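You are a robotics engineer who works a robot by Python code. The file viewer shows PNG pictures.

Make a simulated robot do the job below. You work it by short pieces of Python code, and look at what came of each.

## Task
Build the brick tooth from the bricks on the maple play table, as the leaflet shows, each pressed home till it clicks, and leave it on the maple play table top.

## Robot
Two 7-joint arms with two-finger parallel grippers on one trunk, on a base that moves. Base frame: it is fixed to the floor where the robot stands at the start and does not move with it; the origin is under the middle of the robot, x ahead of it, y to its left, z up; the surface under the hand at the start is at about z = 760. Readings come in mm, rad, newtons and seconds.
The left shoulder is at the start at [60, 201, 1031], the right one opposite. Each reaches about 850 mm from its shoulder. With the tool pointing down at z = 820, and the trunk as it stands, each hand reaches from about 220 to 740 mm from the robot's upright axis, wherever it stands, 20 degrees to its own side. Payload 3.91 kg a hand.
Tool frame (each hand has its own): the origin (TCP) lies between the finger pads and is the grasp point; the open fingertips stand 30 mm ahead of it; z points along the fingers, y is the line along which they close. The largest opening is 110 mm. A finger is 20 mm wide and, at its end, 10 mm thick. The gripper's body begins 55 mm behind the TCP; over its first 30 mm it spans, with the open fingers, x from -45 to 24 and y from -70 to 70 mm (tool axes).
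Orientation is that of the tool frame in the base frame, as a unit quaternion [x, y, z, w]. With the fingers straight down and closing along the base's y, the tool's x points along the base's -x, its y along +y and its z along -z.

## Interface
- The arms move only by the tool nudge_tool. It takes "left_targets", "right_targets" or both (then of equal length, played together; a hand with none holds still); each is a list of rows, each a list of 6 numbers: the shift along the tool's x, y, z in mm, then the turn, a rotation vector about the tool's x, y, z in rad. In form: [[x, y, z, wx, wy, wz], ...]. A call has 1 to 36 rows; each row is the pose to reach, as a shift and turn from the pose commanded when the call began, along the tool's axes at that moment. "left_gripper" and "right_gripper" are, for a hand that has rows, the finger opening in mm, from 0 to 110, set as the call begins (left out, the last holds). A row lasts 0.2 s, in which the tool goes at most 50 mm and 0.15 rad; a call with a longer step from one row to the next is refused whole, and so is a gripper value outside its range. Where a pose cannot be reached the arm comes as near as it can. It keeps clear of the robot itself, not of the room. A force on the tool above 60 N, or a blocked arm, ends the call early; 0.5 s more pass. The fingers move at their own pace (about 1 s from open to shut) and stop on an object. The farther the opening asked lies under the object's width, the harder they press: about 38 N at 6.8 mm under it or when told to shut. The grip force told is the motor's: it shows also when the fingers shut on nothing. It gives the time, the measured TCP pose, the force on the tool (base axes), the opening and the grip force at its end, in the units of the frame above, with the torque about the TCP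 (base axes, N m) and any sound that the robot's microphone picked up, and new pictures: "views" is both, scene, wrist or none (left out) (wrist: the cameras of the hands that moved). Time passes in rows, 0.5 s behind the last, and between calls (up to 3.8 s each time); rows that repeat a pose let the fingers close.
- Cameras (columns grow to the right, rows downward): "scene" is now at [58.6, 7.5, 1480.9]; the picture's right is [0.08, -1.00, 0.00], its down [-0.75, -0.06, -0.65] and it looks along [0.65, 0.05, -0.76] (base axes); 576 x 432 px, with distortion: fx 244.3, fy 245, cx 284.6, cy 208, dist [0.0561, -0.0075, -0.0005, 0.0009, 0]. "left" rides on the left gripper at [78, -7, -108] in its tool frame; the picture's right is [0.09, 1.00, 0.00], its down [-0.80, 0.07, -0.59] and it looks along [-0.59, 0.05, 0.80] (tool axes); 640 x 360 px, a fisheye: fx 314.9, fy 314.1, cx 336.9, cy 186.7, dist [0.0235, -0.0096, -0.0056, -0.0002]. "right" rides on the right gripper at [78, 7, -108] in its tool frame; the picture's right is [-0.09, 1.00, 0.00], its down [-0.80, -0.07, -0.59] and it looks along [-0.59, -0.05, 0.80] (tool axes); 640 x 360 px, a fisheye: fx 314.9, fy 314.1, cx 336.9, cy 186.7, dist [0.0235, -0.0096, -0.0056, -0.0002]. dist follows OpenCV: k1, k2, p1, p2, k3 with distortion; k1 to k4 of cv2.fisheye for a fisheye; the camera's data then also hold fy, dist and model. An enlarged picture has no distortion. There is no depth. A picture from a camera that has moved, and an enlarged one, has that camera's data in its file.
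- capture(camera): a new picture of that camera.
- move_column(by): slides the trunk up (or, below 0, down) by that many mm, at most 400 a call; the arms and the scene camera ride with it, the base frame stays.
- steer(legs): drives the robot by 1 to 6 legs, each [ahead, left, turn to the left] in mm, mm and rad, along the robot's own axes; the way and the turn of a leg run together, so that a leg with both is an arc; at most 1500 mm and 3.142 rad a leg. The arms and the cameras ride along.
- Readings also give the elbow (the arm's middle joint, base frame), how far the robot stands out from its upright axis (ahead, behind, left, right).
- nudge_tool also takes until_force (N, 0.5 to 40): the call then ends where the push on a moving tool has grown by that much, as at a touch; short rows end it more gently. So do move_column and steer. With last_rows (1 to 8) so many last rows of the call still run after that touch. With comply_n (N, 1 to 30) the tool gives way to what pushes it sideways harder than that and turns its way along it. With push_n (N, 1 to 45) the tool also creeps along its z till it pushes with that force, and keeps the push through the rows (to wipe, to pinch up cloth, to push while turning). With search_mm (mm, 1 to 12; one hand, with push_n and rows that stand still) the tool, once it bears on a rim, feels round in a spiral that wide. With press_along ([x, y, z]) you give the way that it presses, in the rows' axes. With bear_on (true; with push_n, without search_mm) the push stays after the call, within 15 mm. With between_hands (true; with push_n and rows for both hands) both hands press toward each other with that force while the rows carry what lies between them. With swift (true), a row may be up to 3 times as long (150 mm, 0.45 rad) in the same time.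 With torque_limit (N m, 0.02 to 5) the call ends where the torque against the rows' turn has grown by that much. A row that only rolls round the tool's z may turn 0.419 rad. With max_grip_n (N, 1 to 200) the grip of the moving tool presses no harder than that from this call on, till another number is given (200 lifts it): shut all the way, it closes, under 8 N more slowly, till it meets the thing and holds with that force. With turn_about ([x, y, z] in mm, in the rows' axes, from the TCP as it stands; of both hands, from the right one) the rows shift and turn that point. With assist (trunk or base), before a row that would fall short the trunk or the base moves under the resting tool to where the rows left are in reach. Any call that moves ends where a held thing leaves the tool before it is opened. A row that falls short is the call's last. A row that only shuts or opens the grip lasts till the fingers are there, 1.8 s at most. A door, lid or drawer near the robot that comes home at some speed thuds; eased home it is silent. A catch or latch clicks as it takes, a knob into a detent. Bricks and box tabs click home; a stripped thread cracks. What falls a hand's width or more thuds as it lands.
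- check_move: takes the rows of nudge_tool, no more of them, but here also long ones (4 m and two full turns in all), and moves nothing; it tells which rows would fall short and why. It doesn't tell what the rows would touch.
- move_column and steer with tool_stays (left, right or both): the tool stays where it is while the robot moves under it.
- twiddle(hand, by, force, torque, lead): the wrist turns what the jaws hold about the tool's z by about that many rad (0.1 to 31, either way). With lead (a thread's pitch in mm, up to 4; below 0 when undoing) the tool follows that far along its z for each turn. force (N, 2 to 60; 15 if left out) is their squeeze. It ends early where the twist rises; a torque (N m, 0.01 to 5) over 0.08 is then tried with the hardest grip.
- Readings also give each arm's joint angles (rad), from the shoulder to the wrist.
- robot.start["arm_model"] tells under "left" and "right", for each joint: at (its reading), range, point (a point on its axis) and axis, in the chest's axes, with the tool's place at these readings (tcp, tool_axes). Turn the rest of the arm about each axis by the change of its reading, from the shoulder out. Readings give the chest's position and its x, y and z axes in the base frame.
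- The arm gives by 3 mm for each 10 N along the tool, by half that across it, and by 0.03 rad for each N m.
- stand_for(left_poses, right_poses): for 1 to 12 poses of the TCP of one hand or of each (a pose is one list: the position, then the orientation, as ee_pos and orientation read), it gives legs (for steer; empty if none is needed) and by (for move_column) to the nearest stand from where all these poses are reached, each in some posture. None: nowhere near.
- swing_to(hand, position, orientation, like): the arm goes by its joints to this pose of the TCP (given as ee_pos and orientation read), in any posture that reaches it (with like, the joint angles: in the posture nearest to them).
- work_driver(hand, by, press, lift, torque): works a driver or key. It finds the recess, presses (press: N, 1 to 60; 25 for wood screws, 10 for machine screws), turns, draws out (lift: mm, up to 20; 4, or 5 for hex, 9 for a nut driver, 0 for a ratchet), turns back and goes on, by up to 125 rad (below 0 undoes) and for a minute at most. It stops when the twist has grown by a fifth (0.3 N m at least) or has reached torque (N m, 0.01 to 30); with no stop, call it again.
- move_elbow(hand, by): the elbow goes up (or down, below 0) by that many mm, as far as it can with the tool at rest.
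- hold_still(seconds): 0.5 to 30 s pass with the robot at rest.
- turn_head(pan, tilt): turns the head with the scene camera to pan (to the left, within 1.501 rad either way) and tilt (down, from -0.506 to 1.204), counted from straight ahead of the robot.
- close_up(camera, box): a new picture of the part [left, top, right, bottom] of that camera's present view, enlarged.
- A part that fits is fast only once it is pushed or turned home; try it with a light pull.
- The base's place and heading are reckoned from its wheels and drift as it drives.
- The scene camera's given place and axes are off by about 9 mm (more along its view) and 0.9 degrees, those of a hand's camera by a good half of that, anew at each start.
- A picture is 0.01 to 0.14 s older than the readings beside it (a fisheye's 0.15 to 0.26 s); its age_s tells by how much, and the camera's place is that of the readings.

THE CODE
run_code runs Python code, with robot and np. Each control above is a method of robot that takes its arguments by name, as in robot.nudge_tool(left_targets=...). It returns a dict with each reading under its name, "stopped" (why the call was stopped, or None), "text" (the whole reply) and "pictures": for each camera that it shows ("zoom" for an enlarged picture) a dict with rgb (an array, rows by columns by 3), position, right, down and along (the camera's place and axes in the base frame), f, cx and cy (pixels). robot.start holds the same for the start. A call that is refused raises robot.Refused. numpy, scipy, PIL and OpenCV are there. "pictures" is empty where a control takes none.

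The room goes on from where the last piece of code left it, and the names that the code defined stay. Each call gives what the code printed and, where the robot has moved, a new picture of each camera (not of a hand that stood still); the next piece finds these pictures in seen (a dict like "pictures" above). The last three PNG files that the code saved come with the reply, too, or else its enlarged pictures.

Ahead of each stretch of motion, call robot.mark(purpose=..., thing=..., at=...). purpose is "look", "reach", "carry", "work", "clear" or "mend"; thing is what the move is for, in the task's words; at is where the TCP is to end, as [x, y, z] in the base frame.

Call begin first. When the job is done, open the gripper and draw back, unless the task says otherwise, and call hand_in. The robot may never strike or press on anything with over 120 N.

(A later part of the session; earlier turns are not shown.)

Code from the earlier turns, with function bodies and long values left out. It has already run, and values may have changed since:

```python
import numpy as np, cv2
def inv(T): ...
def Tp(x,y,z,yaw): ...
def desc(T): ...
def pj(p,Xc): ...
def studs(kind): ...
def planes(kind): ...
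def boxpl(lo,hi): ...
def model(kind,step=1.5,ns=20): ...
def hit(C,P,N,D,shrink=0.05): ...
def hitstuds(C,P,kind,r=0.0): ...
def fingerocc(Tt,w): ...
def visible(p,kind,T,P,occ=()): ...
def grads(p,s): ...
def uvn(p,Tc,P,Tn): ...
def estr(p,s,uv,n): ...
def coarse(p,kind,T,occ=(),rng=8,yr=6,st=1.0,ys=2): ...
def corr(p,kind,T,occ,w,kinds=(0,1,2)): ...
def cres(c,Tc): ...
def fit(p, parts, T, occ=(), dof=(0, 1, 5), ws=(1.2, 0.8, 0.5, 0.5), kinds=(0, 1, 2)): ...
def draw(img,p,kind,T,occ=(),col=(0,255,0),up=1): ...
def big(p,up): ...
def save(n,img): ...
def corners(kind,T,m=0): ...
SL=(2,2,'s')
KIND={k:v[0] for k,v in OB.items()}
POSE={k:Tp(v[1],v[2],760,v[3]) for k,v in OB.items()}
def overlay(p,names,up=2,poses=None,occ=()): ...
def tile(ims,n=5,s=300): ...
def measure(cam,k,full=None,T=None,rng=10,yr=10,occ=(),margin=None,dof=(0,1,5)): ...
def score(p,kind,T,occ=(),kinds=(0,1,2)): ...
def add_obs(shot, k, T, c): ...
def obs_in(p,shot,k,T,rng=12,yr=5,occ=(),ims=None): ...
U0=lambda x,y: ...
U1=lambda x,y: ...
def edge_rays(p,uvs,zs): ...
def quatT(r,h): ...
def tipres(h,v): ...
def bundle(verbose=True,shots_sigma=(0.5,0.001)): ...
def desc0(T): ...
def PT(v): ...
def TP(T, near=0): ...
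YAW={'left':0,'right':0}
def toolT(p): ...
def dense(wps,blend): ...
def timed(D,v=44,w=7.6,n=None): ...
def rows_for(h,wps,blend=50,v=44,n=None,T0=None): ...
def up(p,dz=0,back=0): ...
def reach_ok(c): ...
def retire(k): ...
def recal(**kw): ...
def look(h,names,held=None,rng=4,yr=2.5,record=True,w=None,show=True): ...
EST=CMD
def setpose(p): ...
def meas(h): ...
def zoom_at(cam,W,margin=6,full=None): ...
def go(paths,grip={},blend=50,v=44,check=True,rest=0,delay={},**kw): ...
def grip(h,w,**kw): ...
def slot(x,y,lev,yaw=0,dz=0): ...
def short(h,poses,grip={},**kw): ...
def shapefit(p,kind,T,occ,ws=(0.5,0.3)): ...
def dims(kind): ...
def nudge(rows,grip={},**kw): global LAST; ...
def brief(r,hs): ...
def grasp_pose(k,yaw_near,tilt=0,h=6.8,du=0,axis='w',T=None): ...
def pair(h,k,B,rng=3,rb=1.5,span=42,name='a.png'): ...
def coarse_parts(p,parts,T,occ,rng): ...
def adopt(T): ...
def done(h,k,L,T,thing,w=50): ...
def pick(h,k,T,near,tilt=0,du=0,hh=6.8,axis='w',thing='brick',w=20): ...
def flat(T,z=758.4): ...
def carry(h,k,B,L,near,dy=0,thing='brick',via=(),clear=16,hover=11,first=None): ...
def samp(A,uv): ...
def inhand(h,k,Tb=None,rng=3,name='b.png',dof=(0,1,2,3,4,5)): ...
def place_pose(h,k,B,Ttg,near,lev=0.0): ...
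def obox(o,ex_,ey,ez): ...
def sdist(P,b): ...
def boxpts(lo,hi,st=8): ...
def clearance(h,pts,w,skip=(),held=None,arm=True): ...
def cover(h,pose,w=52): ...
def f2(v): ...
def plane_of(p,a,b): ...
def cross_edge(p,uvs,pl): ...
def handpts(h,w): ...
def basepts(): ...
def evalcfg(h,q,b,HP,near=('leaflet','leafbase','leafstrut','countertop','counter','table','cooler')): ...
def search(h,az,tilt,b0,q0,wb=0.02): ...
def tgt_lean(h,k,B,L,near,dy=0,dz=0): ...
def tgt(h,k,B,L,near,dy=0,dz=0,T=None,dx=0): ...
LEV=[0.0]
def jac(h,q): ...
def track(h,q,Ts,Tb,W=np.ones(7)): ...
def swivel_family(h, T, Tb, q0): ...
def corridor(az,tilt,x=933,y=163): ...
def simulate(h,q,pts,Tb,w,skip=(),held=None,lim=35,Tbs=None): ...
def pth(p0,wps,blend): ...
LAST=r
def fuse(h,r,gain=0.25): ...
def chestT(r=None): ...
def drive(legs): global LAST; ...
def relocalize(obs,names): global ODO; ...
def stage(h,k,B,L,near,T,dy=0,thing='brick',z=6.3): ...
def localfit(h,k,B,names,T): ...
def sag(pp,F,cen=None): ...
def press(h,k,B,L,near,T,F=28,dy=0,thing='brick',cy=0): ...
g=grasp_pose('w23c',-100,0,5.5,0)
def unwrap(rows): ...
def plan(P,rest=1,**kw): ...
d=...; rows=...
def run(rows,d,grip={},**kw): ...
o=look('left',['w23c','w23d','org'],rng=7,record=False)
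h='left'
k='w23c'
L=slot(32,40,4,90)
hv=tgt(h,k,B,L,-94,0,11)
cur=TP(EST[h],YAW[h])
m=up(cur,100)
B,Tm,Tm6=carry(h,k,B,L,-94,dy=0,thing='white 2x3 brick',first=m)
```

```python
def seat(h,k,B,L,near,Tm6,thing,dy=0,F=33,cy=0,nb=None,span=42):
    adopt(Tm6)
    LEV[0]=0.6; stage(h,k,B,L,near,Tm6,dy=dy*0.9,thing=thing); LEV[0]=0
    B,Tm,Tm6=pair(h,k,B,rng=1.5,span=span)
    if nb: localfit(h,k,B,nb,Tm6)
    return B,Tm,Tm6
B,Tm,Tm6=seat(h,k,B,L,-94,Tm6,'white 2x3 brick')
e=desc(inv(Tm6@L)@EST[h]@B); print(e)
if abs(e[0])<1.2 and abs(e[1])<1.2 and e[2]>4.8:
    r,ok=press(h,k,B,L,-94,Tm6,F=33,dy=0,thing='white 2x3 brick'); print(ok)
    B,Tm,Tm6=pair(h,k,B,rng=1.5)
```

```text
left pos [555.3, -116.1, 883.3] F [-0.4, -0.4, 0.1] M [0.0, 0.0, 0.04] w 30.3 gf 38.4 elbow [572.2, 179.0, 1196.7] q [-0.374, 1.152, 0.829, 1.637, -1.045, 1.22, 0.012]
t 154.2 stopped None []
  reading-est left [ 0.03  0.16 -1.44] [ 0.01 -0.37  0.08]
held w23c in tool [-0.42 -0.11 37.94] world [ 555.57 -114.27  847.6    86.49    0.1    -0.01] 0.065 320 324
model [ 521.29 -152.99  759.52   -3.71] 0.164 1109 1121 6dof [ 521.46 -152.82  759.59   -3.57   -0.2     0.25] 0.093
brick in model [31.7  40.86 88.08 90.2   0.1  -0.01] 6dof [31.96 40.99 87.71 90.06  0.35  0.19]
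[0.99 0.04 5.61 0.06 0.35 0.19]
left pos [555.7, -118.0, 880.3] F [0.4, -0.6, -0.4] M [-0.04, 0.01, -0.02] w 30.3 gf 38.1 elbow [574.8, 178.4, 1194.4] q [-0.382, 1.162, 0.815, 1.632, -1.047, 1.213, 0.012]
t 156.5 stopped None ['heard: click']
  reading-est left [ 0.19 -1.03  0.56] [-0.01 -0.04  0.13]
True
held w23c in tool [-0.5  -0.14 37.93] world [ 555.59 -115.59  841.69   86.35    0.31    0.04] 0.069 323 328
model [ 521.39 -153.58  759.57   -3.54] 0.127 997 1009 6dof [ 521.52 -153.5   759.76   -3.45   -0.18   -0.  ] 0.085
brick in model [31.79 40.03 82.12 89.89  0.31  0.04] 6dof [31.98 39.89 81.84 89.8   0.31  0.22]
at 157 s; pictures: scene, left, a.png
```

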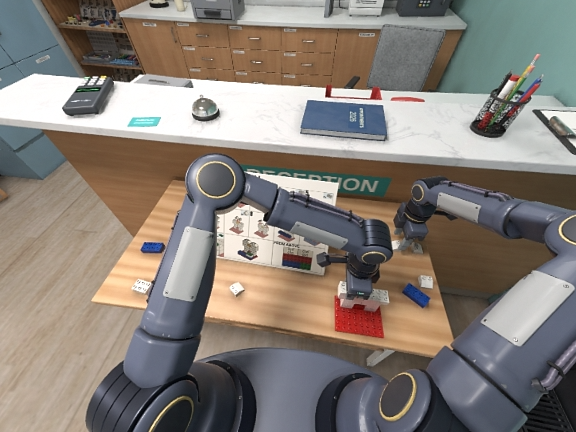

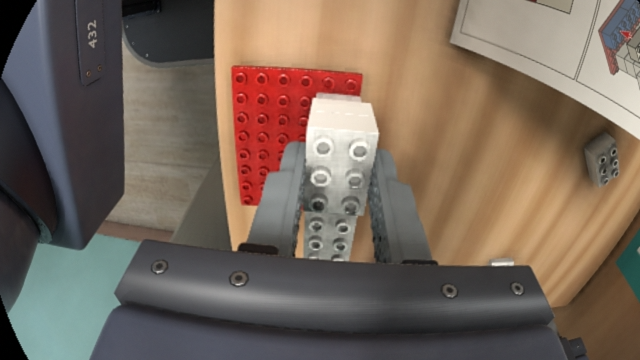

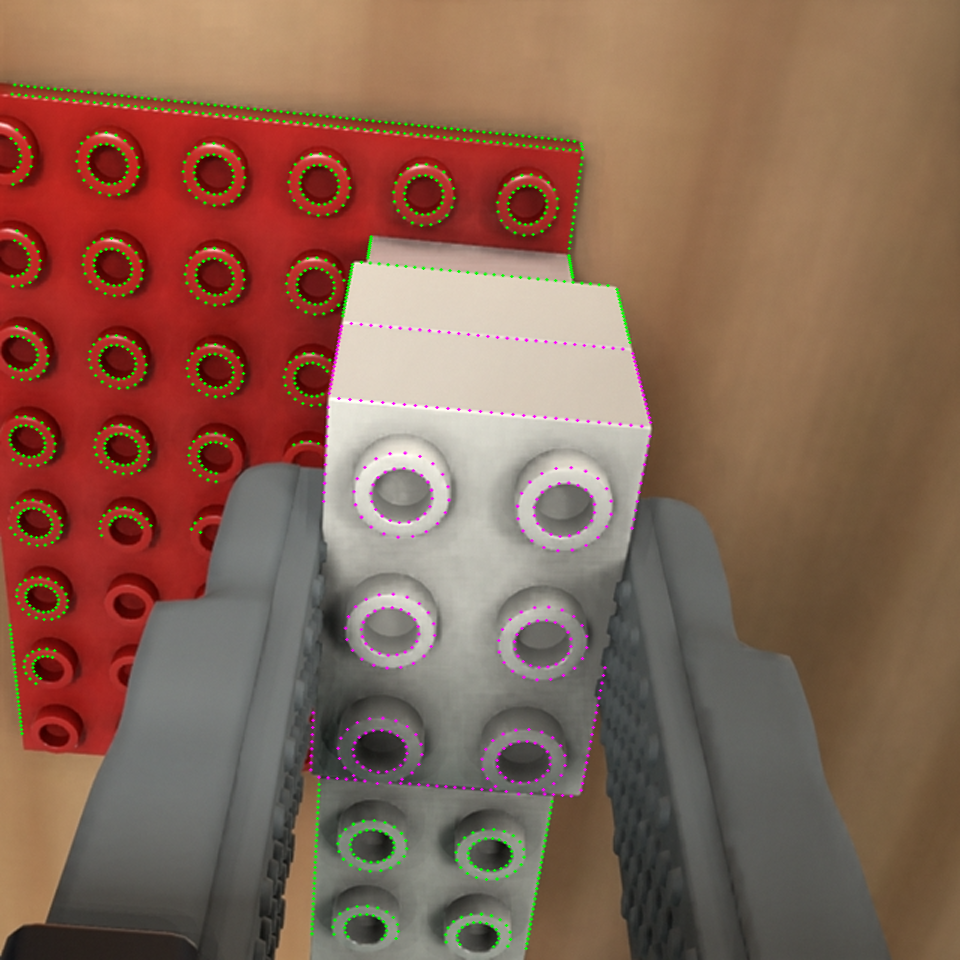

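```python
cur=done(h,k,L,Tm6,'white 2x3 brick')
g=grasp_pose('org',-40,0,5.5,0); print(g)
m=np.array([600,395,875,-48,0,0.]); W=[up(cur,40),m,up(g,50)+[-6,0,0,0,0,0],up(g,32)]
rows,d=plan({'left':W},blend=[25,70,15])
q=simulate('left',LAST['left_joint angles'],d['left'][1],chestT(),50,skip=(k,),lim=70)
q=simulate('left',q,pth(up(g,32),[g],[]),chestT(),50,skip=('org',),lim=70)
```

```text
left pos [555.6, -117.9, 880.7] F [-0.8, 1.2, -0.3] M [0.0, 0.02, -0.01] w 50.4 gf 0.2 elbow [573.6, 172.6, 1196.2] q [-0.382, 1.162, 0.815, 1.63, -1.045, 1.213, 0.012]
t 157.3 stopped None []
  reading-est left [ 0.07 -0.71  0.82] [0.05 0.04 0.09]
[668.9  414.69 796.1  -39.06   0.     0.  ]
18 every row is in reach
left 17 rows q [ 0.88  0.7   0.67  1.73 -0.97  0.95 -0.41] elbow [ 424.  484. 1214.] margin 0.49 err 0.0
     [('finger/w24b', (17, 0)), ('finger/org', (17, 16)), ('finger/w23b', (34, 0)), ('finger/w24a', (35, 0)), ('finger/table', (38, 16)), ('finger/blb', (40, 16)), ('finger/w23a', (46, 0)), ('finger/leaflet', (47, 16)), ('body/leafstrut', (48, 7)), ('finger/leafbase', (48, 16))]
left 4 rows q [ 0.87  0.77  0.62  1.73 -1.03  0.9  -0.37] elbow [ 437.  489. 1196.] margin 0.92 err 0.0
     [('finger/table', (6, 3)), ('finger/blb', (32, 3)), ('finger/leafbase', (34, 3)), ('finger/leaflet', (35, 3)), ('body/leaflet', (39, 3)), ('body/blb', (69, 3))]
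at 157 s; pictures: scene, left
```

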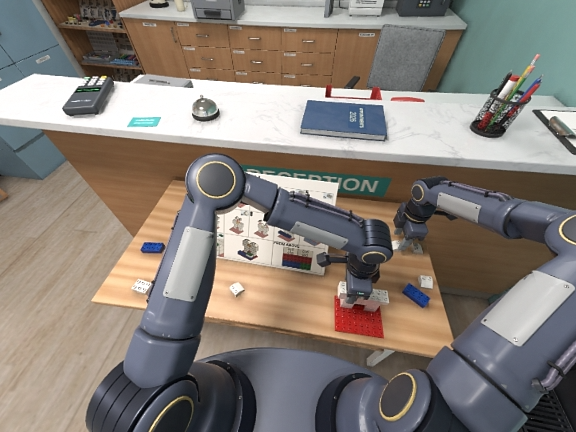

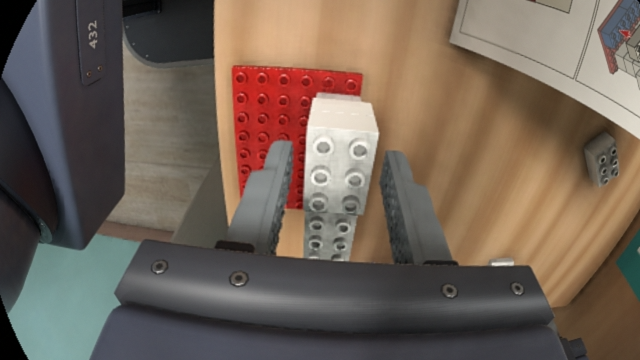

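```python
robot.mark(purpose='reach',thing='orange 2x2 brick',at=g[:3].round(1).tolist())
r=run(rows,d)
o=look('left',['org','w23d','blb'],rng=7,record=False)
```

```text
left pos [664.7, 414.1, 828.4] F [0.0, -0.6, 0.0] M [0.03, -0.01, 0.04] w 50.4 gf 0.1 elbow [418.3, 483.2, 1220.3] q [0.885, 0.688, 0.674, 1.747, -0.974, 0.946, -0.391]
t 161.7 stopped None []
  reading-est left [-1.48  0.25  1.02] [-0.23 -0.06 -0.26]
left22 org [671.06 413.1  757.07  50.6 ] was [668.9  414.69 758.6   50.94] 0.08 258 259 True
w23d not seen
left22 blb [694.75 514.38 756.76  91.47] was [692.81 517.35 758.6   91.45] 0.11 463 468 True
at 162 s; pictures: scene, left, a.png
```

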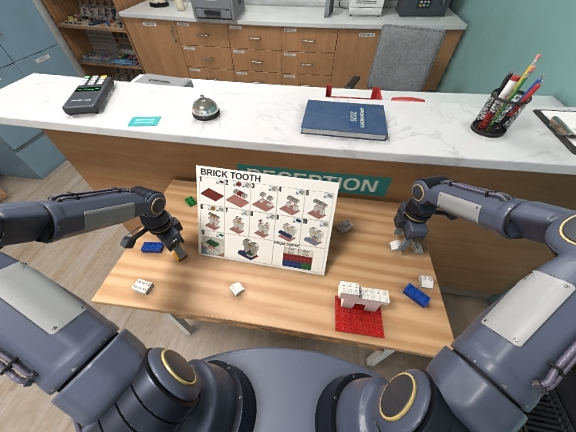

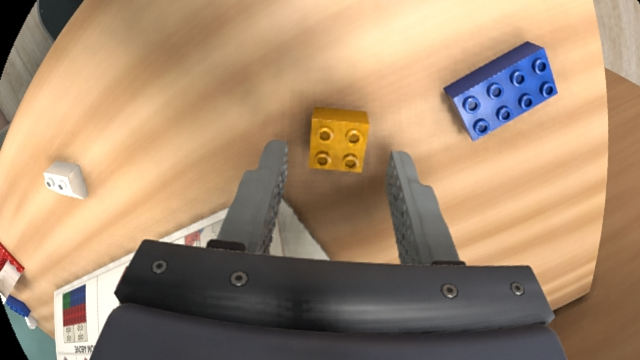

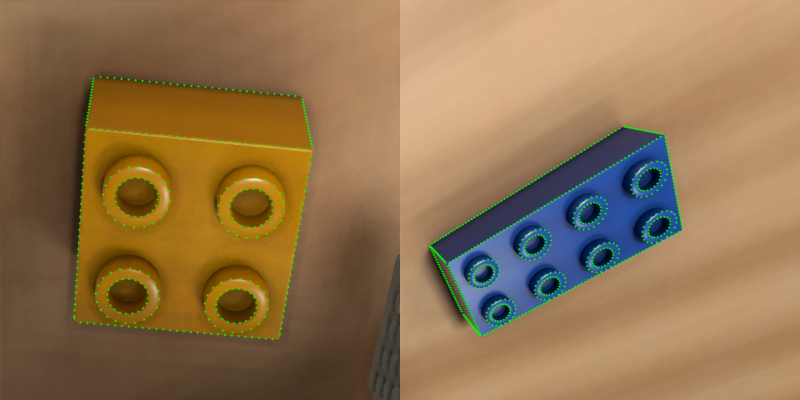

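```python
k='org'
B=pick(h,k,flat(o[k]),-40,hh=5.8,thing='orange 2x2 brick')
L=slot(32,0,4,0)
hv=tgt(h,k,B,L,-94,-4,11); cur=TP(EST[h],YAW[h]); print(cur,hv)
m=up(cur,45); m[0]-=6; m2=np.array([590,370,895,-50,0,0.])
W=[m,m2,up(hv,34),hv]
rows,d=plan({'left':W},blend=[25,70,18],rest=2)
q=simulate('left',LAST['left_joint angles'],d['left'][1],chestT(),31,skip=(k,),held=(k,B),lim=60)
pts=dense([cur]+W,[25,70,18]); print(np.array(d['left'][1])[-6:,:3])
```

```text
left pos [668.4, 411.2, 795.9] F [0.3, 1.0, -0.5] M [0.0, 0.03, 0.04] w 50.4 gf 0.1 elbow [436.5, 489.5, 1197.6] q [0.862, 0.761, 0.62, 1.735, -1.033, 0.894, -0.361]
t 163.0 stopped None []
  reading-est left [-0.35 -0.05  0.43] [-0.17  0.12 -0.13]
left pos [668.4, 411.3, 796.2] F [-0.3, 0.1, 0.3] M [-0.04, 0.0, 0.01] w 30.3 gf 38.1 elbow [436.5, 489.5, 1197.6] q [0.862, 0.761, 0.62, 1.735, -1.031, 0.895, -0.363]
t 163.7 stopped None []
  reading-est left [-0.27  0.06  0.58] [-0.11  0.11 -0.09]
held org in tool [ 0.63 -0.12 38.96] world [670.33 413.48 757.5   50.65   0.06  -0.29] 0.086 224 225
tip clearance 6.89
[670.9  413.11 796.45 -39.35   0.06  -0.07] [ 553.26 -160.09  891.25  -93.45    0.06   -0.07]
21 every row is in reach
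left 19 rows q [-0.48  1.23  0.84  1.46 -1.03  1.29 -0.01] elbow [ 569.  139. 1184.] margin 0.49 err 0.0
     [('held/w23c', (4, 17)), ('held/w24b', (6, 18)), ('held/w24a', (6, 18)), ('held/table', (10, 0)), ('finger/w23c', (11, 18)), ('finger/w24b', (13, 18)), ('finger/w24a', (13, 18)), ('finger/table', (17, 0)), ('held/w23b', (26, 18)), ('held/w23a', (26, 18))]
[[ 561.72  -37.96  918.28]
 [ 558.87  -79.21  920.64]
 [ 556.01 -120.45  922.99]
 [ 553.53 -156.16  919.92]
 [ 553.26 -160.09  898.65]
 [ 553.26 -160.09  891.25]]
at 164 s; pictures: scene, left, c.png
```

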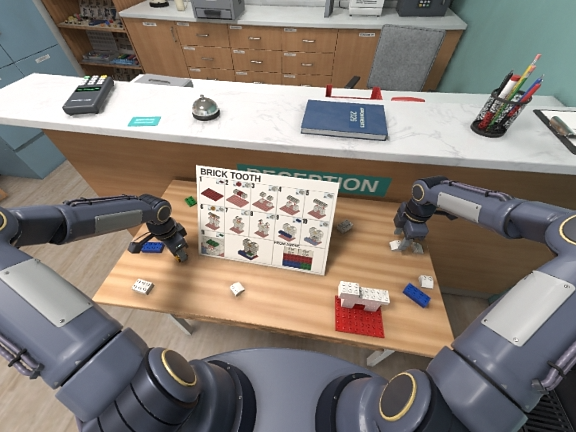

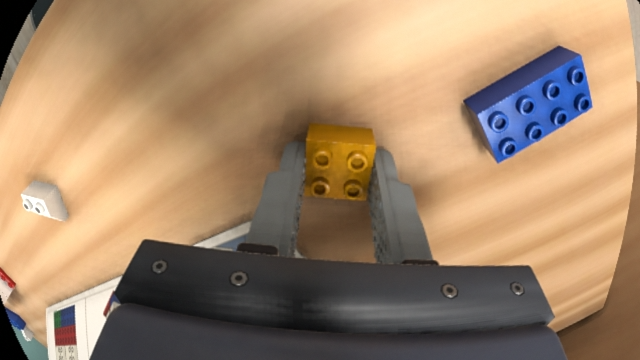

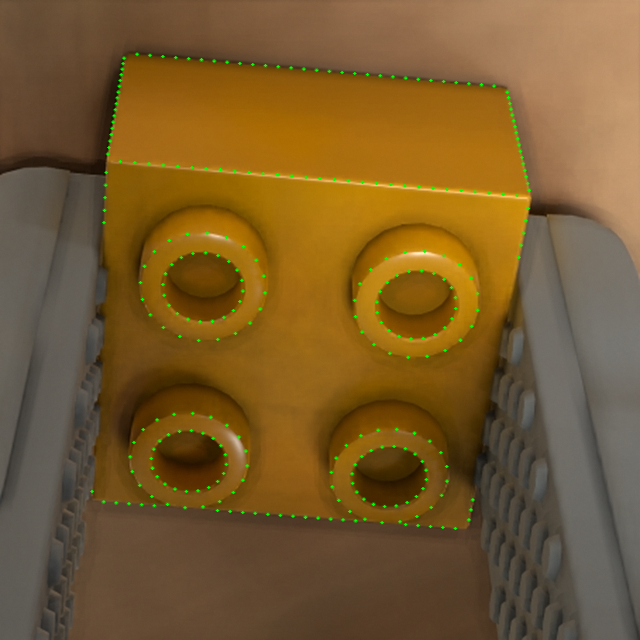

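```python
hv=tgt(h,k,B,L,-94,-5,11); top=tgt(h,k,B,L,-94,-8,48)
W=[m,m2,top,hv]
rows,d=plan({'left':W},blend=[25,70,14],rest=2,v=40); print(np.array(d['left'][1])[-6:,:3])
robot.mark(purpose='carry',thing='orange 2x2 brick',at=tgt(h,k,B,L,-94)[:3].round(1).tolist())
r=run(rows,d)
B,Tm,Tm6=pair(h,k,B)
```

```text
22 every row is in reach
[[ 560.72  -52.84  921.33]
 [ 557.99  -92.23  923.78]
 [ 555.27 -131.61  926.23]
 [ 553.1  -162.78  919.41]
 [ 553.16 -161.66  898.29]
 [ 553.2  -161.09  891.25]]
left pos [552.4, -162.5, 891.7] F [-0.7, 0.5, 0.1] M [-0.02, 0.02, -0.03] w 30.3 gf 37.9 elbow [569.5, 135.2, 1189.9] q [-0.489, 1.223, 0.826, 1.471, -1.021, 1.278, -0.005]
t 168.9 stopped None []
  reading-est left [-0.75  0.25  1.02] [-0.03  0.05  0.15]
held org in tool [ 0.68 -0.09 39.05] world [ 553.01 -160.3   852.46   -3.61    0.05    0.04] 0.093 225 225
model [ 521.59 -152.75  758.34   -3.32] 0.164 1179 1184 6dof [ 521.8  -152.7   758.7    -3.45   -0.22   -0.11] 0.089
brick in model [31.81 -5.72 94.12 -0.29  0.05  0.04] 6dof [31.98 -5.89 93.63 -0.15  0.28  0.15]
at 169 s; pictures: scene, left, a.png
```

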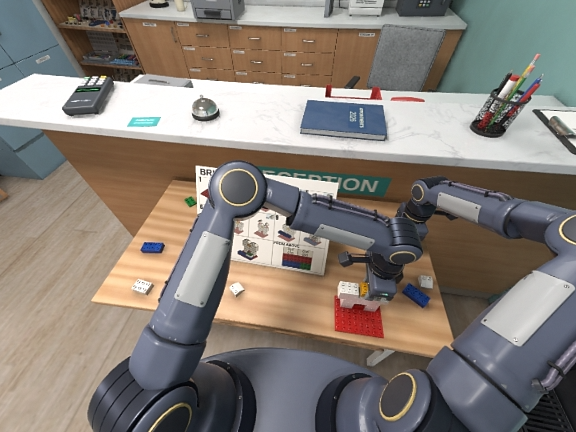

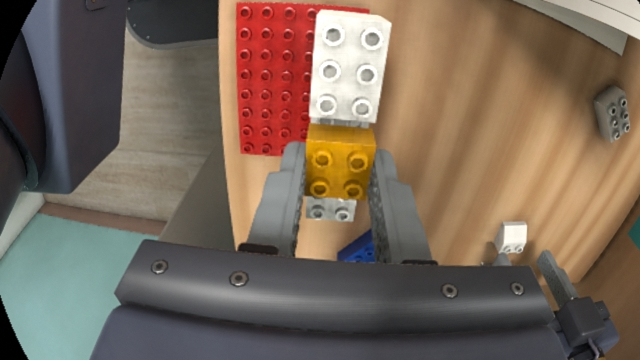

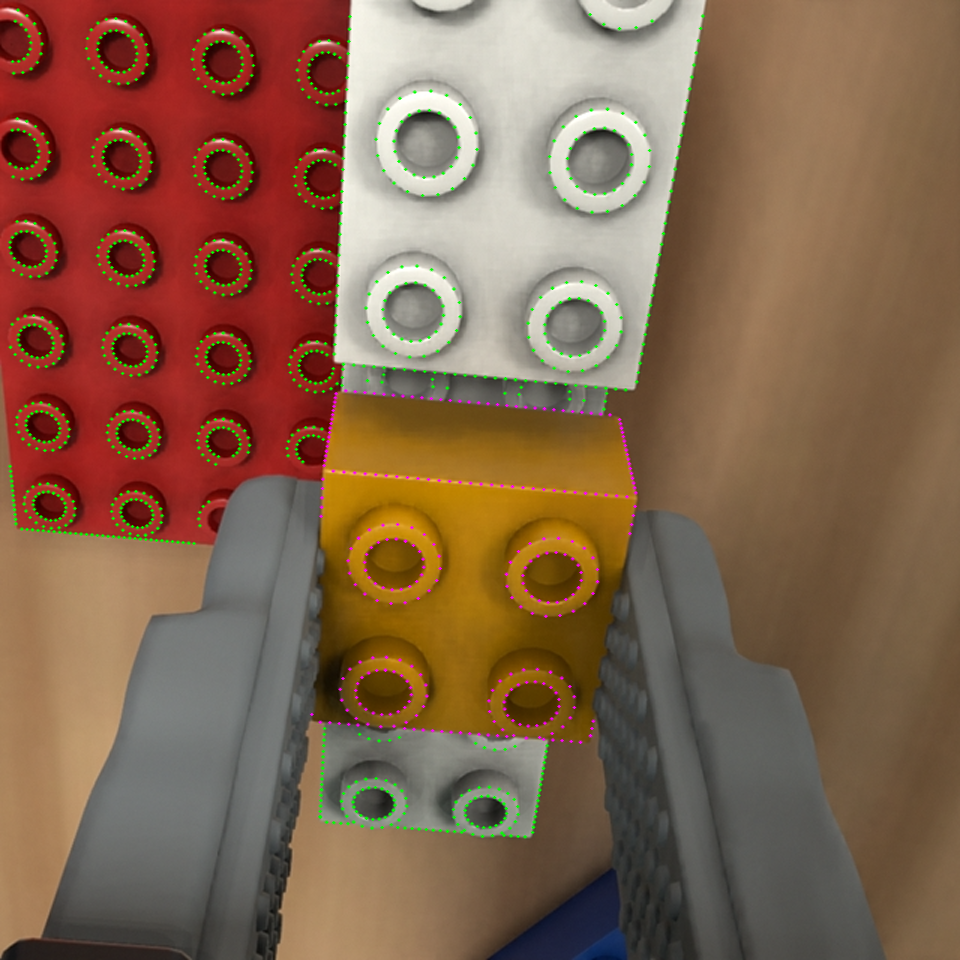

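```python
B,Tm,Tm6=seat(h,k,B,L,-94,Tm6,'orange 2x2 brick',dy=-0.7,nb=['w23c'])
e=desc(inv(Tm6@L)@EST[h]@B); print(e)
if abs(e[0])<1.6 and abs(e[1])<1.6 and e[2]>4.8:
    r,ok=press(h,k,B,L,-94,Tm6,F=28,dy=-0.1,thing='orange 2x2 brick'); print(ok)
    B,Tm,Tm6=pair(h,k,B,rng=1.5)
```

```text
left pos [553.9, -157.5, 887.3] F [-0.4, -0.3, 0.0] M [-0.04, -0.01, 0.02] w 30.3 gf 38.1 elbow [566.3, 140.1, 1187.6] q [-0.476, 1.22, 0.82, 1.492, -1.028, 1.262, -0.002]
t 169.8 stopped None []
  reading-est left [0.19 0.24 1.18] [0.11 0.11 0.28]
held org in tool [ 0.58 -0.06 39.16] world [ 553.43 -155.08  847.41   -3.52   -0.15   -0.09] 0.095 211 211
model [ 521.49 -153.6   757.75   -3.24] 0.21 1193 1220 6dof [ 521.81 -153.49  758.32   -3.42   -0.33   -0.13] 0.087
brick in model [31.98  0.33 89.66 -0.28 -0.15 -0.09] 6dof [32.17  0.11 88.9  -0.1   0.18  0.04]
local ['w23c'] [32.2   0.23 89.2  -0.04  0.18  0.04] 0.063 340 341
[ 0.17  0.11  6.8  -0.1   0.18  0.04]
left pos [552.9, -156.9, 879.1] F [0.4, -0.5, 1.7] M [0.05, -0.02, -0.05] w 30.3 gf 37.8 elbow [568.0, 139.1, 1184.7] q [-0.471, 1.236, 0.822, 1.499, -1.051, 1.255, 0.019]
t 172.1 stopped None ['heard: click']
  reading-est left [-0.76 -0.31  0.19] [-0.12 -0.   -0.18]
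True
held org in tool [ 1.08 -0.24 38.53] world [ 552.96 -154.78  840.9    -3.49    0.16    0.01] 0.093 211 216
model [ 521.22 -153.12  758.5    -3.58] 0.126 1239 1246 6dof [ 521.33 -153.14  758.59   -3.64   -0.11   -0.07] 0.091
brick in model [31.79  0.33 82.4   0.09  0.16  0.01] 6dof [31.84  0.28 82.24  0.16  0.27  0.07]
at 172 s; pictures: scene, left, a.png
```

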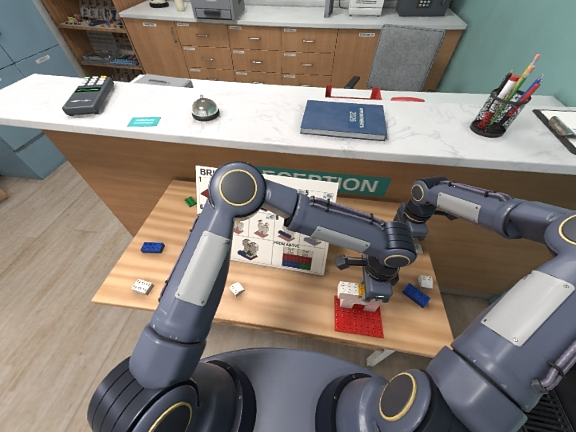

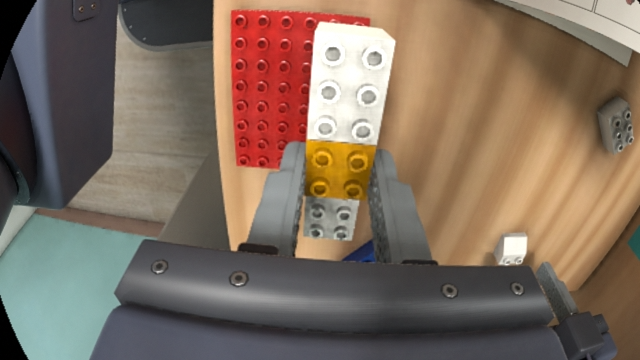

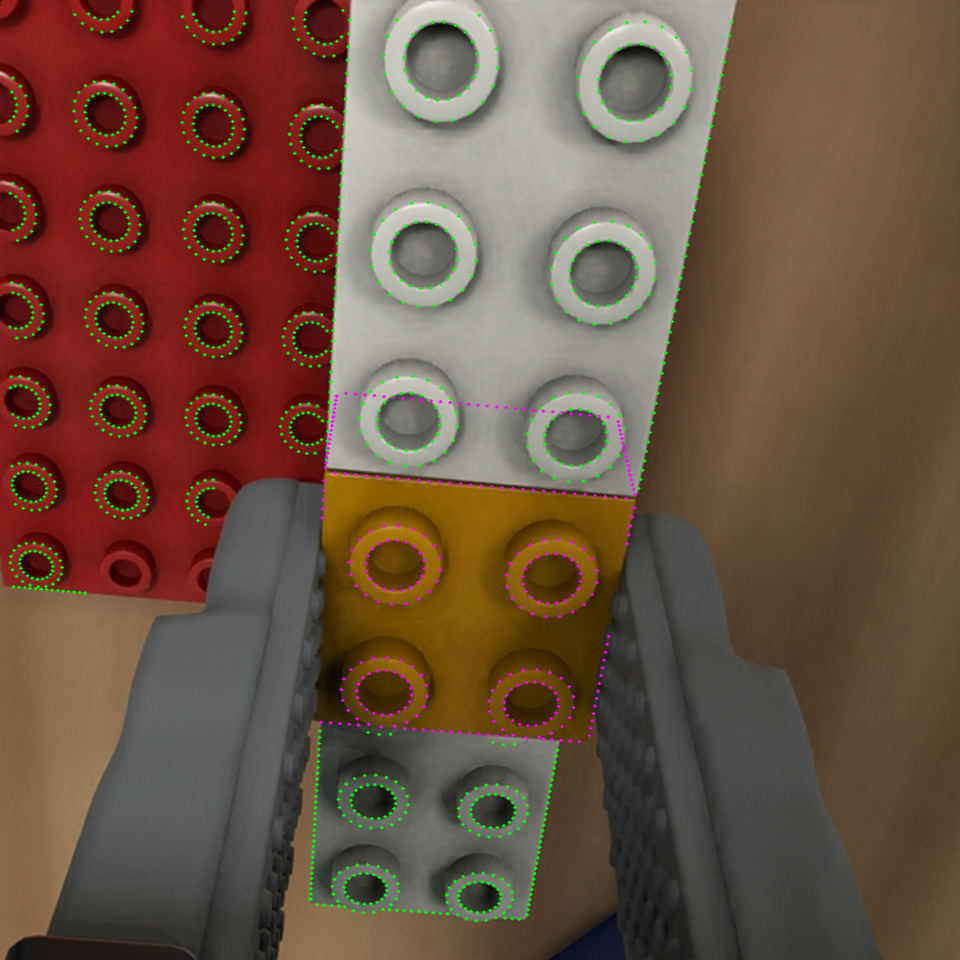

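```python
cur=done(h,k,L,Tm6,'orange 2x2 brick')
POSE['blb']=flat(o['blb'],758.6)
g=grasp_pose('w23d',-100,0,5.5,0); print(g)
W=[up(cur,42),up(g,80)+[0,-15,0,0,0,0],up(g,34)]
rows,d=plan({'left':W},blend=[22,40])
q=simulate('left',LAST['left_joint angles'],d['left'][1],chestT(),50,skip=(k,),lim=40)
robot.mark(purpose='reach',thing='white 2x3 brick',at=g[:3].round(1).tolist())
r=run(rows,d)
o=look('left',['w23d','blb'],rng=9,yr=7.5,record=False)
```

```text
left pos [551.5, -156.9, 879.6] F [-0.3, 0.5, 0.0] M [0.01, -0.03, -0.02] w 50.5 gf 0.1 elbow [572.1, 137.8, 1183.0] q [-0.471, 1.237, 0.82, 1.499, -1.051, 1.253, 0.021]
t 173.1 stopped None []
  reading-est left [-1.43 -0.17  0.1 ] [-0.01  0.07 -0.14]
[ 562.39  493.54  796.1  -103.18    0.      0.  ]
20 every row is in reach
left 19 rows q [ 1.46  0.65  1.    1.9  -1.09  0.96 -1.71] elbow [ 308.  518. 1214.] margin 0.4 err 0.0
     [('finger/w23c', (11, 0)), ('finger/w24a', (16, 0)), ('finger/w24b', (16, 0)), ('finger/w23d', (18, 18)), ('finger/w23a', (34, 0)), ('finger/w23b', (34, 0))]
left pos [558.7, 492.9, 828.8] F [0.0, -0.4, 0.3] M [0.03, 0.03, 0.01] w 50.5 gf 0.2 elbow [303.1, 515.3, 1216.9] q [1.464, 0.634, 0.998, 1.915, -1.079, 0.948, -1.705]
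t 177.9 stopped None []
  reading-est left [-1.11  0.42 -0.91] [-0.12 -0.21 -0.22]
left23 w23d [557.61 485.31 758.14  76.92] was [562.39 493.54 758.6   76.82] 0.18 312 358 False
left23 blb [692.76 512.84 758.77  91.44] was [694.75 514.38 758.6   91.47] 0.1 449 460 True
at 178 s; pictures: scene, left, a.png
```

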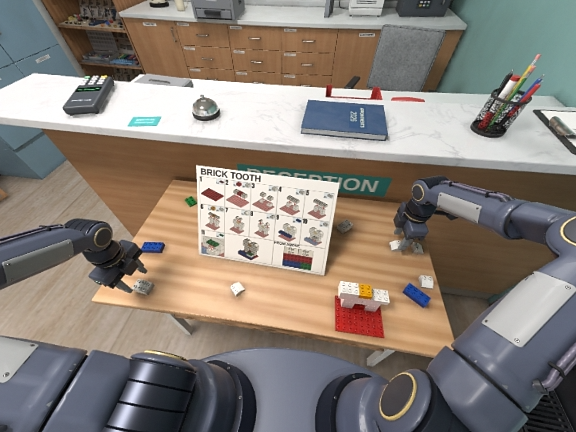

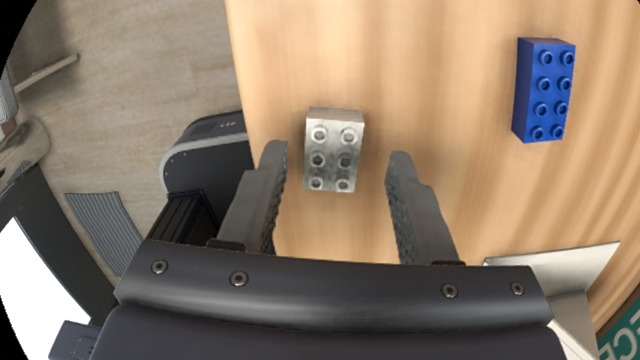

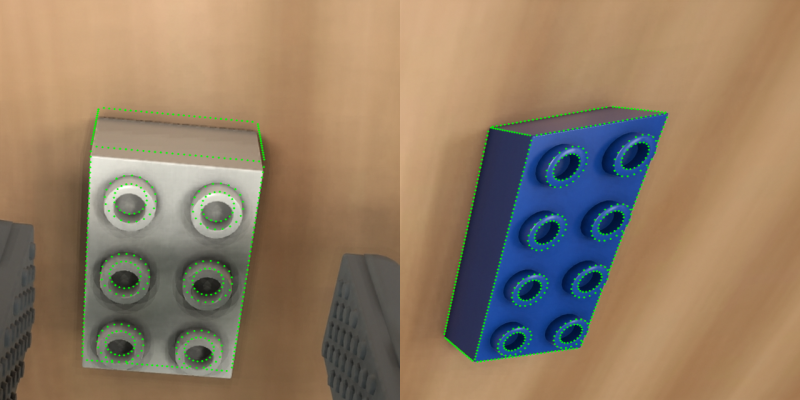

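```python
k='w23d'; POSE[k]=Tp(557.3,483.5,758.6,76.9)
o=look('left',['w23d'],rng=4,record=False)
assert k in o
B=pick(h,k,flat(o[k]),-103,hh=5.5,thing='white 2x3 brick')
L=slot(32,-40,4,90)
hv=tgt(h,k,B,L,-94,-4.5,11); top=tgt(h,k,B,L,-94,-7.5,48); cur=TP(EST[h],YAW[h]); print(cur,hv)
m=up(cur,105); m[1]-=45
rows,d=plan({'left':[m,top,hv]},blend=[48,14],rest=2,v=42); print(np.array(d['left'][1])[-6:,:3])
q=simulate('left',LAST['left_joint angles'],d['left'][1],chestT(),31,skip=(k,),held=(k,B),lim=40)
```

```text
left24 w23d [557.23 483.73 758.6   77.04] was [557.3 483.5 758.6  76.9] 0.09 354 358 True
left pos [555.1, 481.5, 794.0] F [-0.7, -0.7, -0.5] M [-0.01, 0.0, 0.02] w 50.5 gf 0.2 elbow [316.1, 529.8, 1195.8] q [1.428, 0.703, 0.934, 1.95, -1.194, 0.89, -1.609]
t 179.0 stopped None []
  reading-est left [-0.5  -0.27 -0.85] [-0.21 -0.17  0.03]
left pos [554.7, 481.8, 794.3] F [0.2, -0.4, -0.6] M [0.02, 0.0, -0.03] w 30.4 gf 38.4 elbow [312.3, 526.0, 1196.8] q [1.429, 0.703, 0.934, 1.95, -1.192, 0.892, -1.611]
t 179.8 stopped None []
  reading-est left [-0.72  0.08 -0.37] [-0.05 -0.15  0.02]
held w23d in tool [ 1.2  -0.06 37.74] world [557.17 484.8  757.86  76.99  -0.01  -0.12] 0.089 318 324
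tip clearance 5.72
[ 556.92  483.68  795.6  -102.98   -0.08   -0.06] [ 550.38 -200.72  890.04  -93.61   -0.08   -0.06]
23 every row is in reach
[[ 551.43  -84.86  922.15]
 [ 551.   -126.42  923.86]
 [ 550.56 -167.98  925.57]
 [ 550.24 -202.07  919.62]
 [ 550.34 -201.32  897.44]
 [ 550.38 -200.72  890.04]]
left 21 rows q [-0.58  1.31  0.82  1.31 -1.01  1.31 -0.03] elbow [ 559.  101. 1174.] margin 0.41 err 0.0
     [('held/org', (5, 20)), ('held/w24a', (6, 20)), ('held/table', (10, 0)), ('finger/w24a', (12, 20)), ('finger/table', (16, 0)), ('held/w23c', (19, 15)), ('finger/org', (20, 20)), ('held/w24b', (22, 20)), ('finger/w23c', (25, 15)), ('held/w23a', (26, 20))]
at 180 s; pictures: scene, left, a.png, c.png
```

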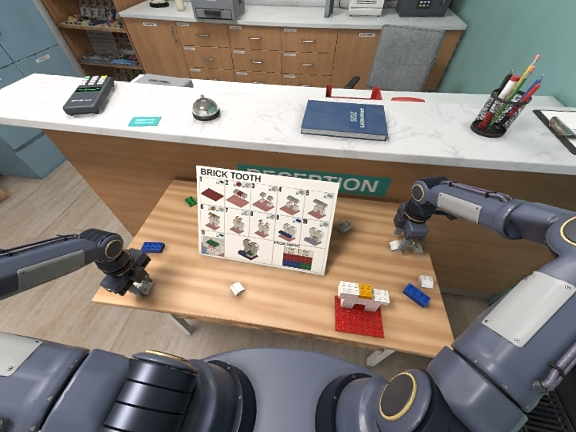

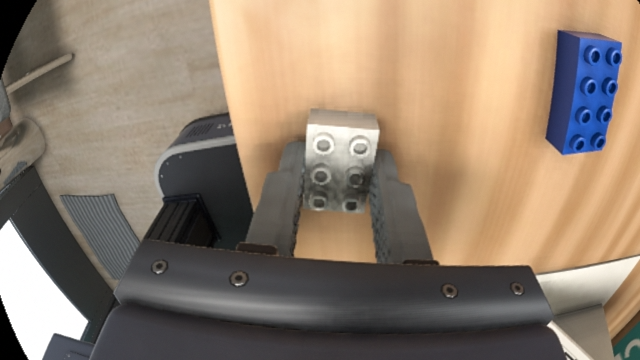

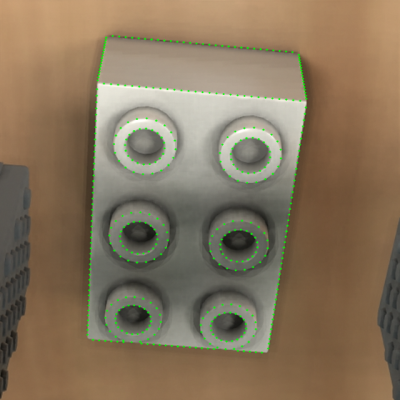

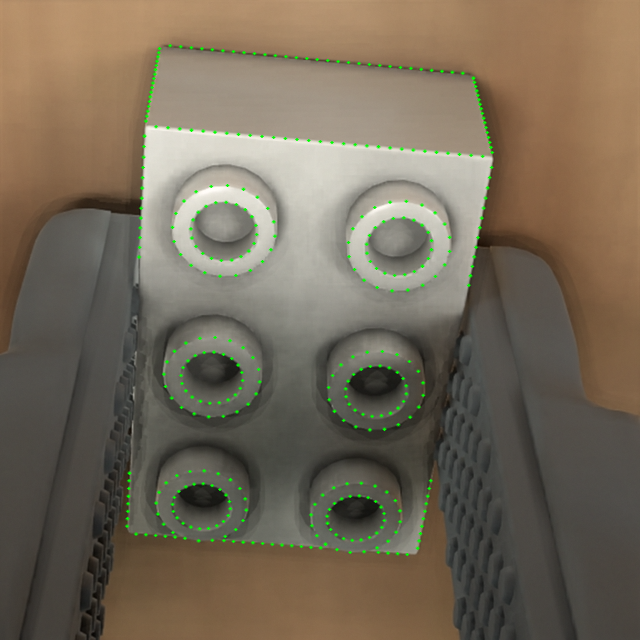

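```python
robot.mark(purpose='carry',thing='white 2x3 brick',at=tgt(h,k,B,L,-94)[:3].round(1).tolist())
r=run(rows,d)
B,Tm,Tm6=pair(h,k,B)
e=desc(inv(Tm6@L)@EST[h]@B); print(e)
if abs(e[0]+4.5)<3 and abs(e[1])<3 and e[2]>8:
    B,Tm,Tm6=seat(h,k,B,L,-94,Tm6,'white 2x3 brick',dy=-0.9,nb=['org'])
```

```text
left pos [550.4, -201.6, 888.3] F [-0.8, 0.2, 0.1] M [0.02, 0.02, -0.01] w 30.4 gf 37.6 elbow [556.0, 103.1, 1178.6] q [-0.585, 1.292, 0.805, 1.321, -1.004, 1.302, -0.031]
t 185.1 stopped None []
  reading-est left [ 0.73  0.77 -0.75] [-0.02  0.06  0.05]
held w23d in tool [ 1.16 -0.09 37.66] world [ 550.58 -199.41  852.19   86.37    0.02   -0.01] 0.061 321 325
model [ 521.72 -152.37  759.37   -3.28] 0.11 739 741 6dof [ 521.97 -152.33  759.72   -3.43   -0.17   -0.1 ] 0.08
brick in model [ 31.51 -45.31  92.82  89.64   0.02  -0.01] 6dof [ 31.67 -45.44  92.3   89.8   -0.07   0.17]
[-5.44  0.33 10.2  -0.2  -0.07  0.17]
left pos [551.5, -197.0, 884.8] F [0.2, 0.0, 0.1] M [0.0, 0.0, 0.02] w 30.4 gf 38.3 elbow [557.4, 103.9, 1177.9] q [-0.574, 1.29, 0.799, 1.342, -1.007, 1.288, -0.026]
t 186.0 stopped None []
  reading-est left [ 0.58  0.01 -1.14] [0.07 0.04 0.24]
held w23d in tool [ 1.2  -0.09 37.63] world [ 551.35 -194.77  848.03   86.5     0.01   -0.12] 0.062 306 310
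model [ 521.5  -153.27  758.71   -3.11] 0.132 803 805 6dof [ 521.82 -153.15  759.33   -3.27   -0.25   -0.08] 0.09
brick in model [ 32.05 -39.82  89.32  89.61   0.01  -0.12] 6dof [ 32.24 -39.99  88.5   89.77  -0.07   0.13]
local ['org'] [ 32.11 -40.04  88.23  89.62  -0.07   0.13] 0.084 225 225
at 186 s; pictures: scene, left, a.png
```

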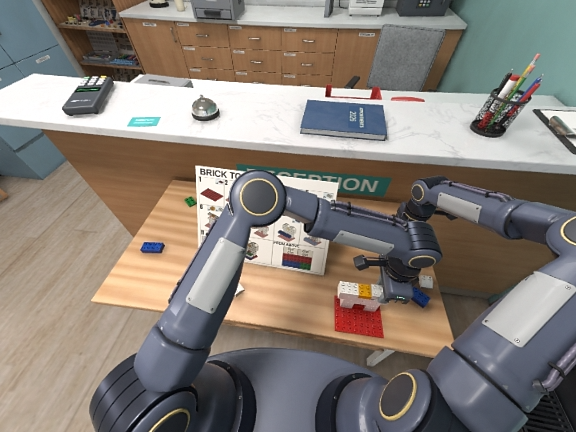

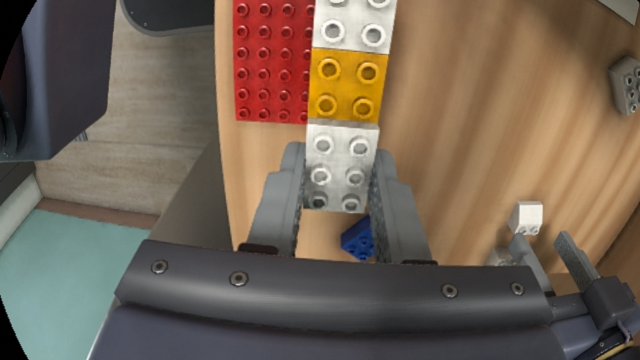

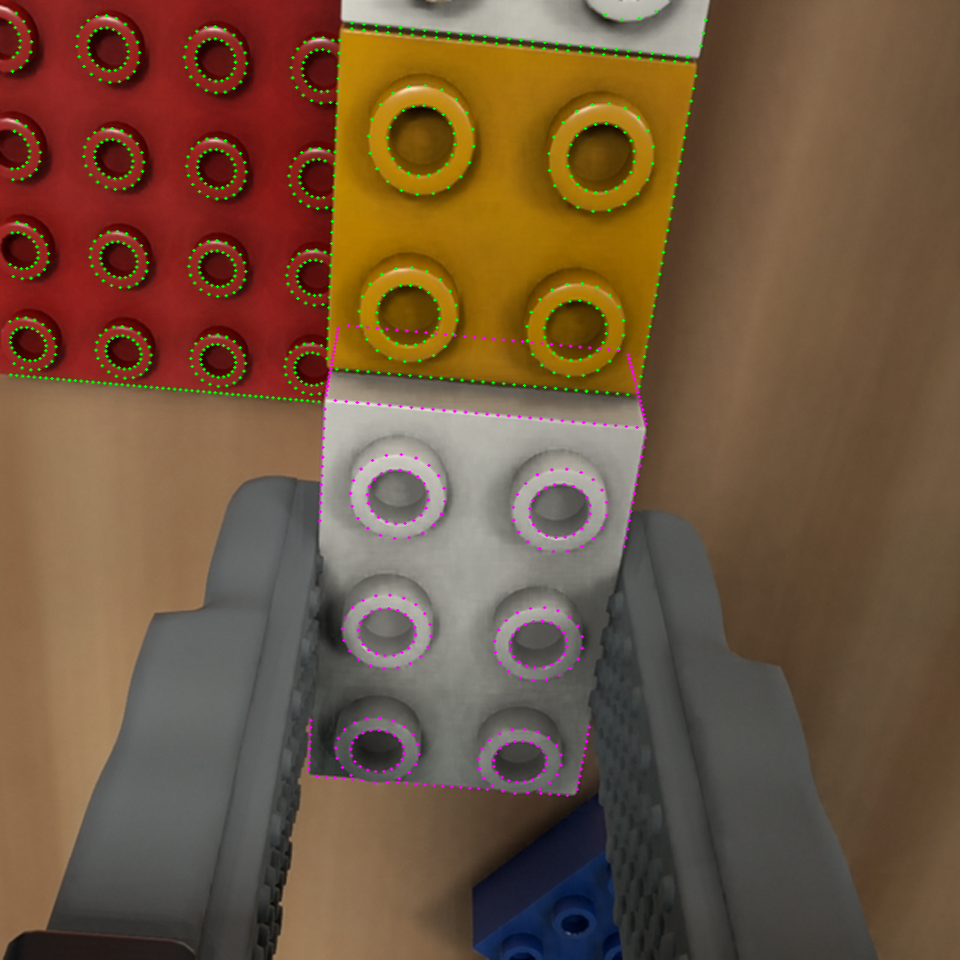

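```python
r,ok=press(h,k,B,L,-94,Tm6,F=33,dy=-0.1,thing='white 2x3 brick'); print(ok)
B,Tm,Tm6=pair(h,k,B,rng=1.5)
print(KIND['slb'],SL,dims(SL))
o=look('right',['slb','slc','sla','bla'],rng=5,record=False)
```

```text
left pos [551.4, -197.0, 878.4] F [1.2, -0.4, 0.8] M [-0.06, -0.02, 0.01] w 30.4 gf 38.5 elbow [561.8, 101.9, 1173.3] q [-0.564, 1.304, 0.808, 1.347, -1.028, 1.285, -0.009]
t 188.5 stopped None ['heard: click']
  reading-est left [0.26 0.52 0.2 ] [ 0.1  -0.05  0.01]
True
held w23d in tool [ 1.3  -0.08 37.52] world [ 551.19 -194.56  841.34   86.71   -0.01   -0.13] 0.068 298 302
model [ 521.43 -153.28  758.2    -2.95] 0.122 766 768 6dof [ 521.67 -153.08  758.81   -3.     -0.19    0.  ] 0.083
brick in model [ 31.84 -39.69  83.14  89.66  -0.01  -0.13] 6dof [ 31.93 -39.88  82.43  89.7   -0.01   0.07]
(2, 2, 's') (2, 2, 's') (15.76, 15.76, 19.2)
right25 slb [ 757.87 -302.12  758.36   90.43] was [ 757.37 -304.34  758.6    90.23] 0.09 196 199 True
right25 slc [ 753.71 -372.8   759.66  -94.52] was [ 753.07 -374.23  758.6   -94.6 ] 0.12 139 154 True
right25 sla [ 634.05 -363.41  759.16  175.53] was [ 634.22 -364.75  758.6   175.45] 0.09 200 200 True
right25 bla [ 590.56 -321.62  758.78   48.42] was [ 591.26 -323.34  758.6    48.45] 0.11 453 453 True
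at 188 s; pictures: scene, left, a.png
```

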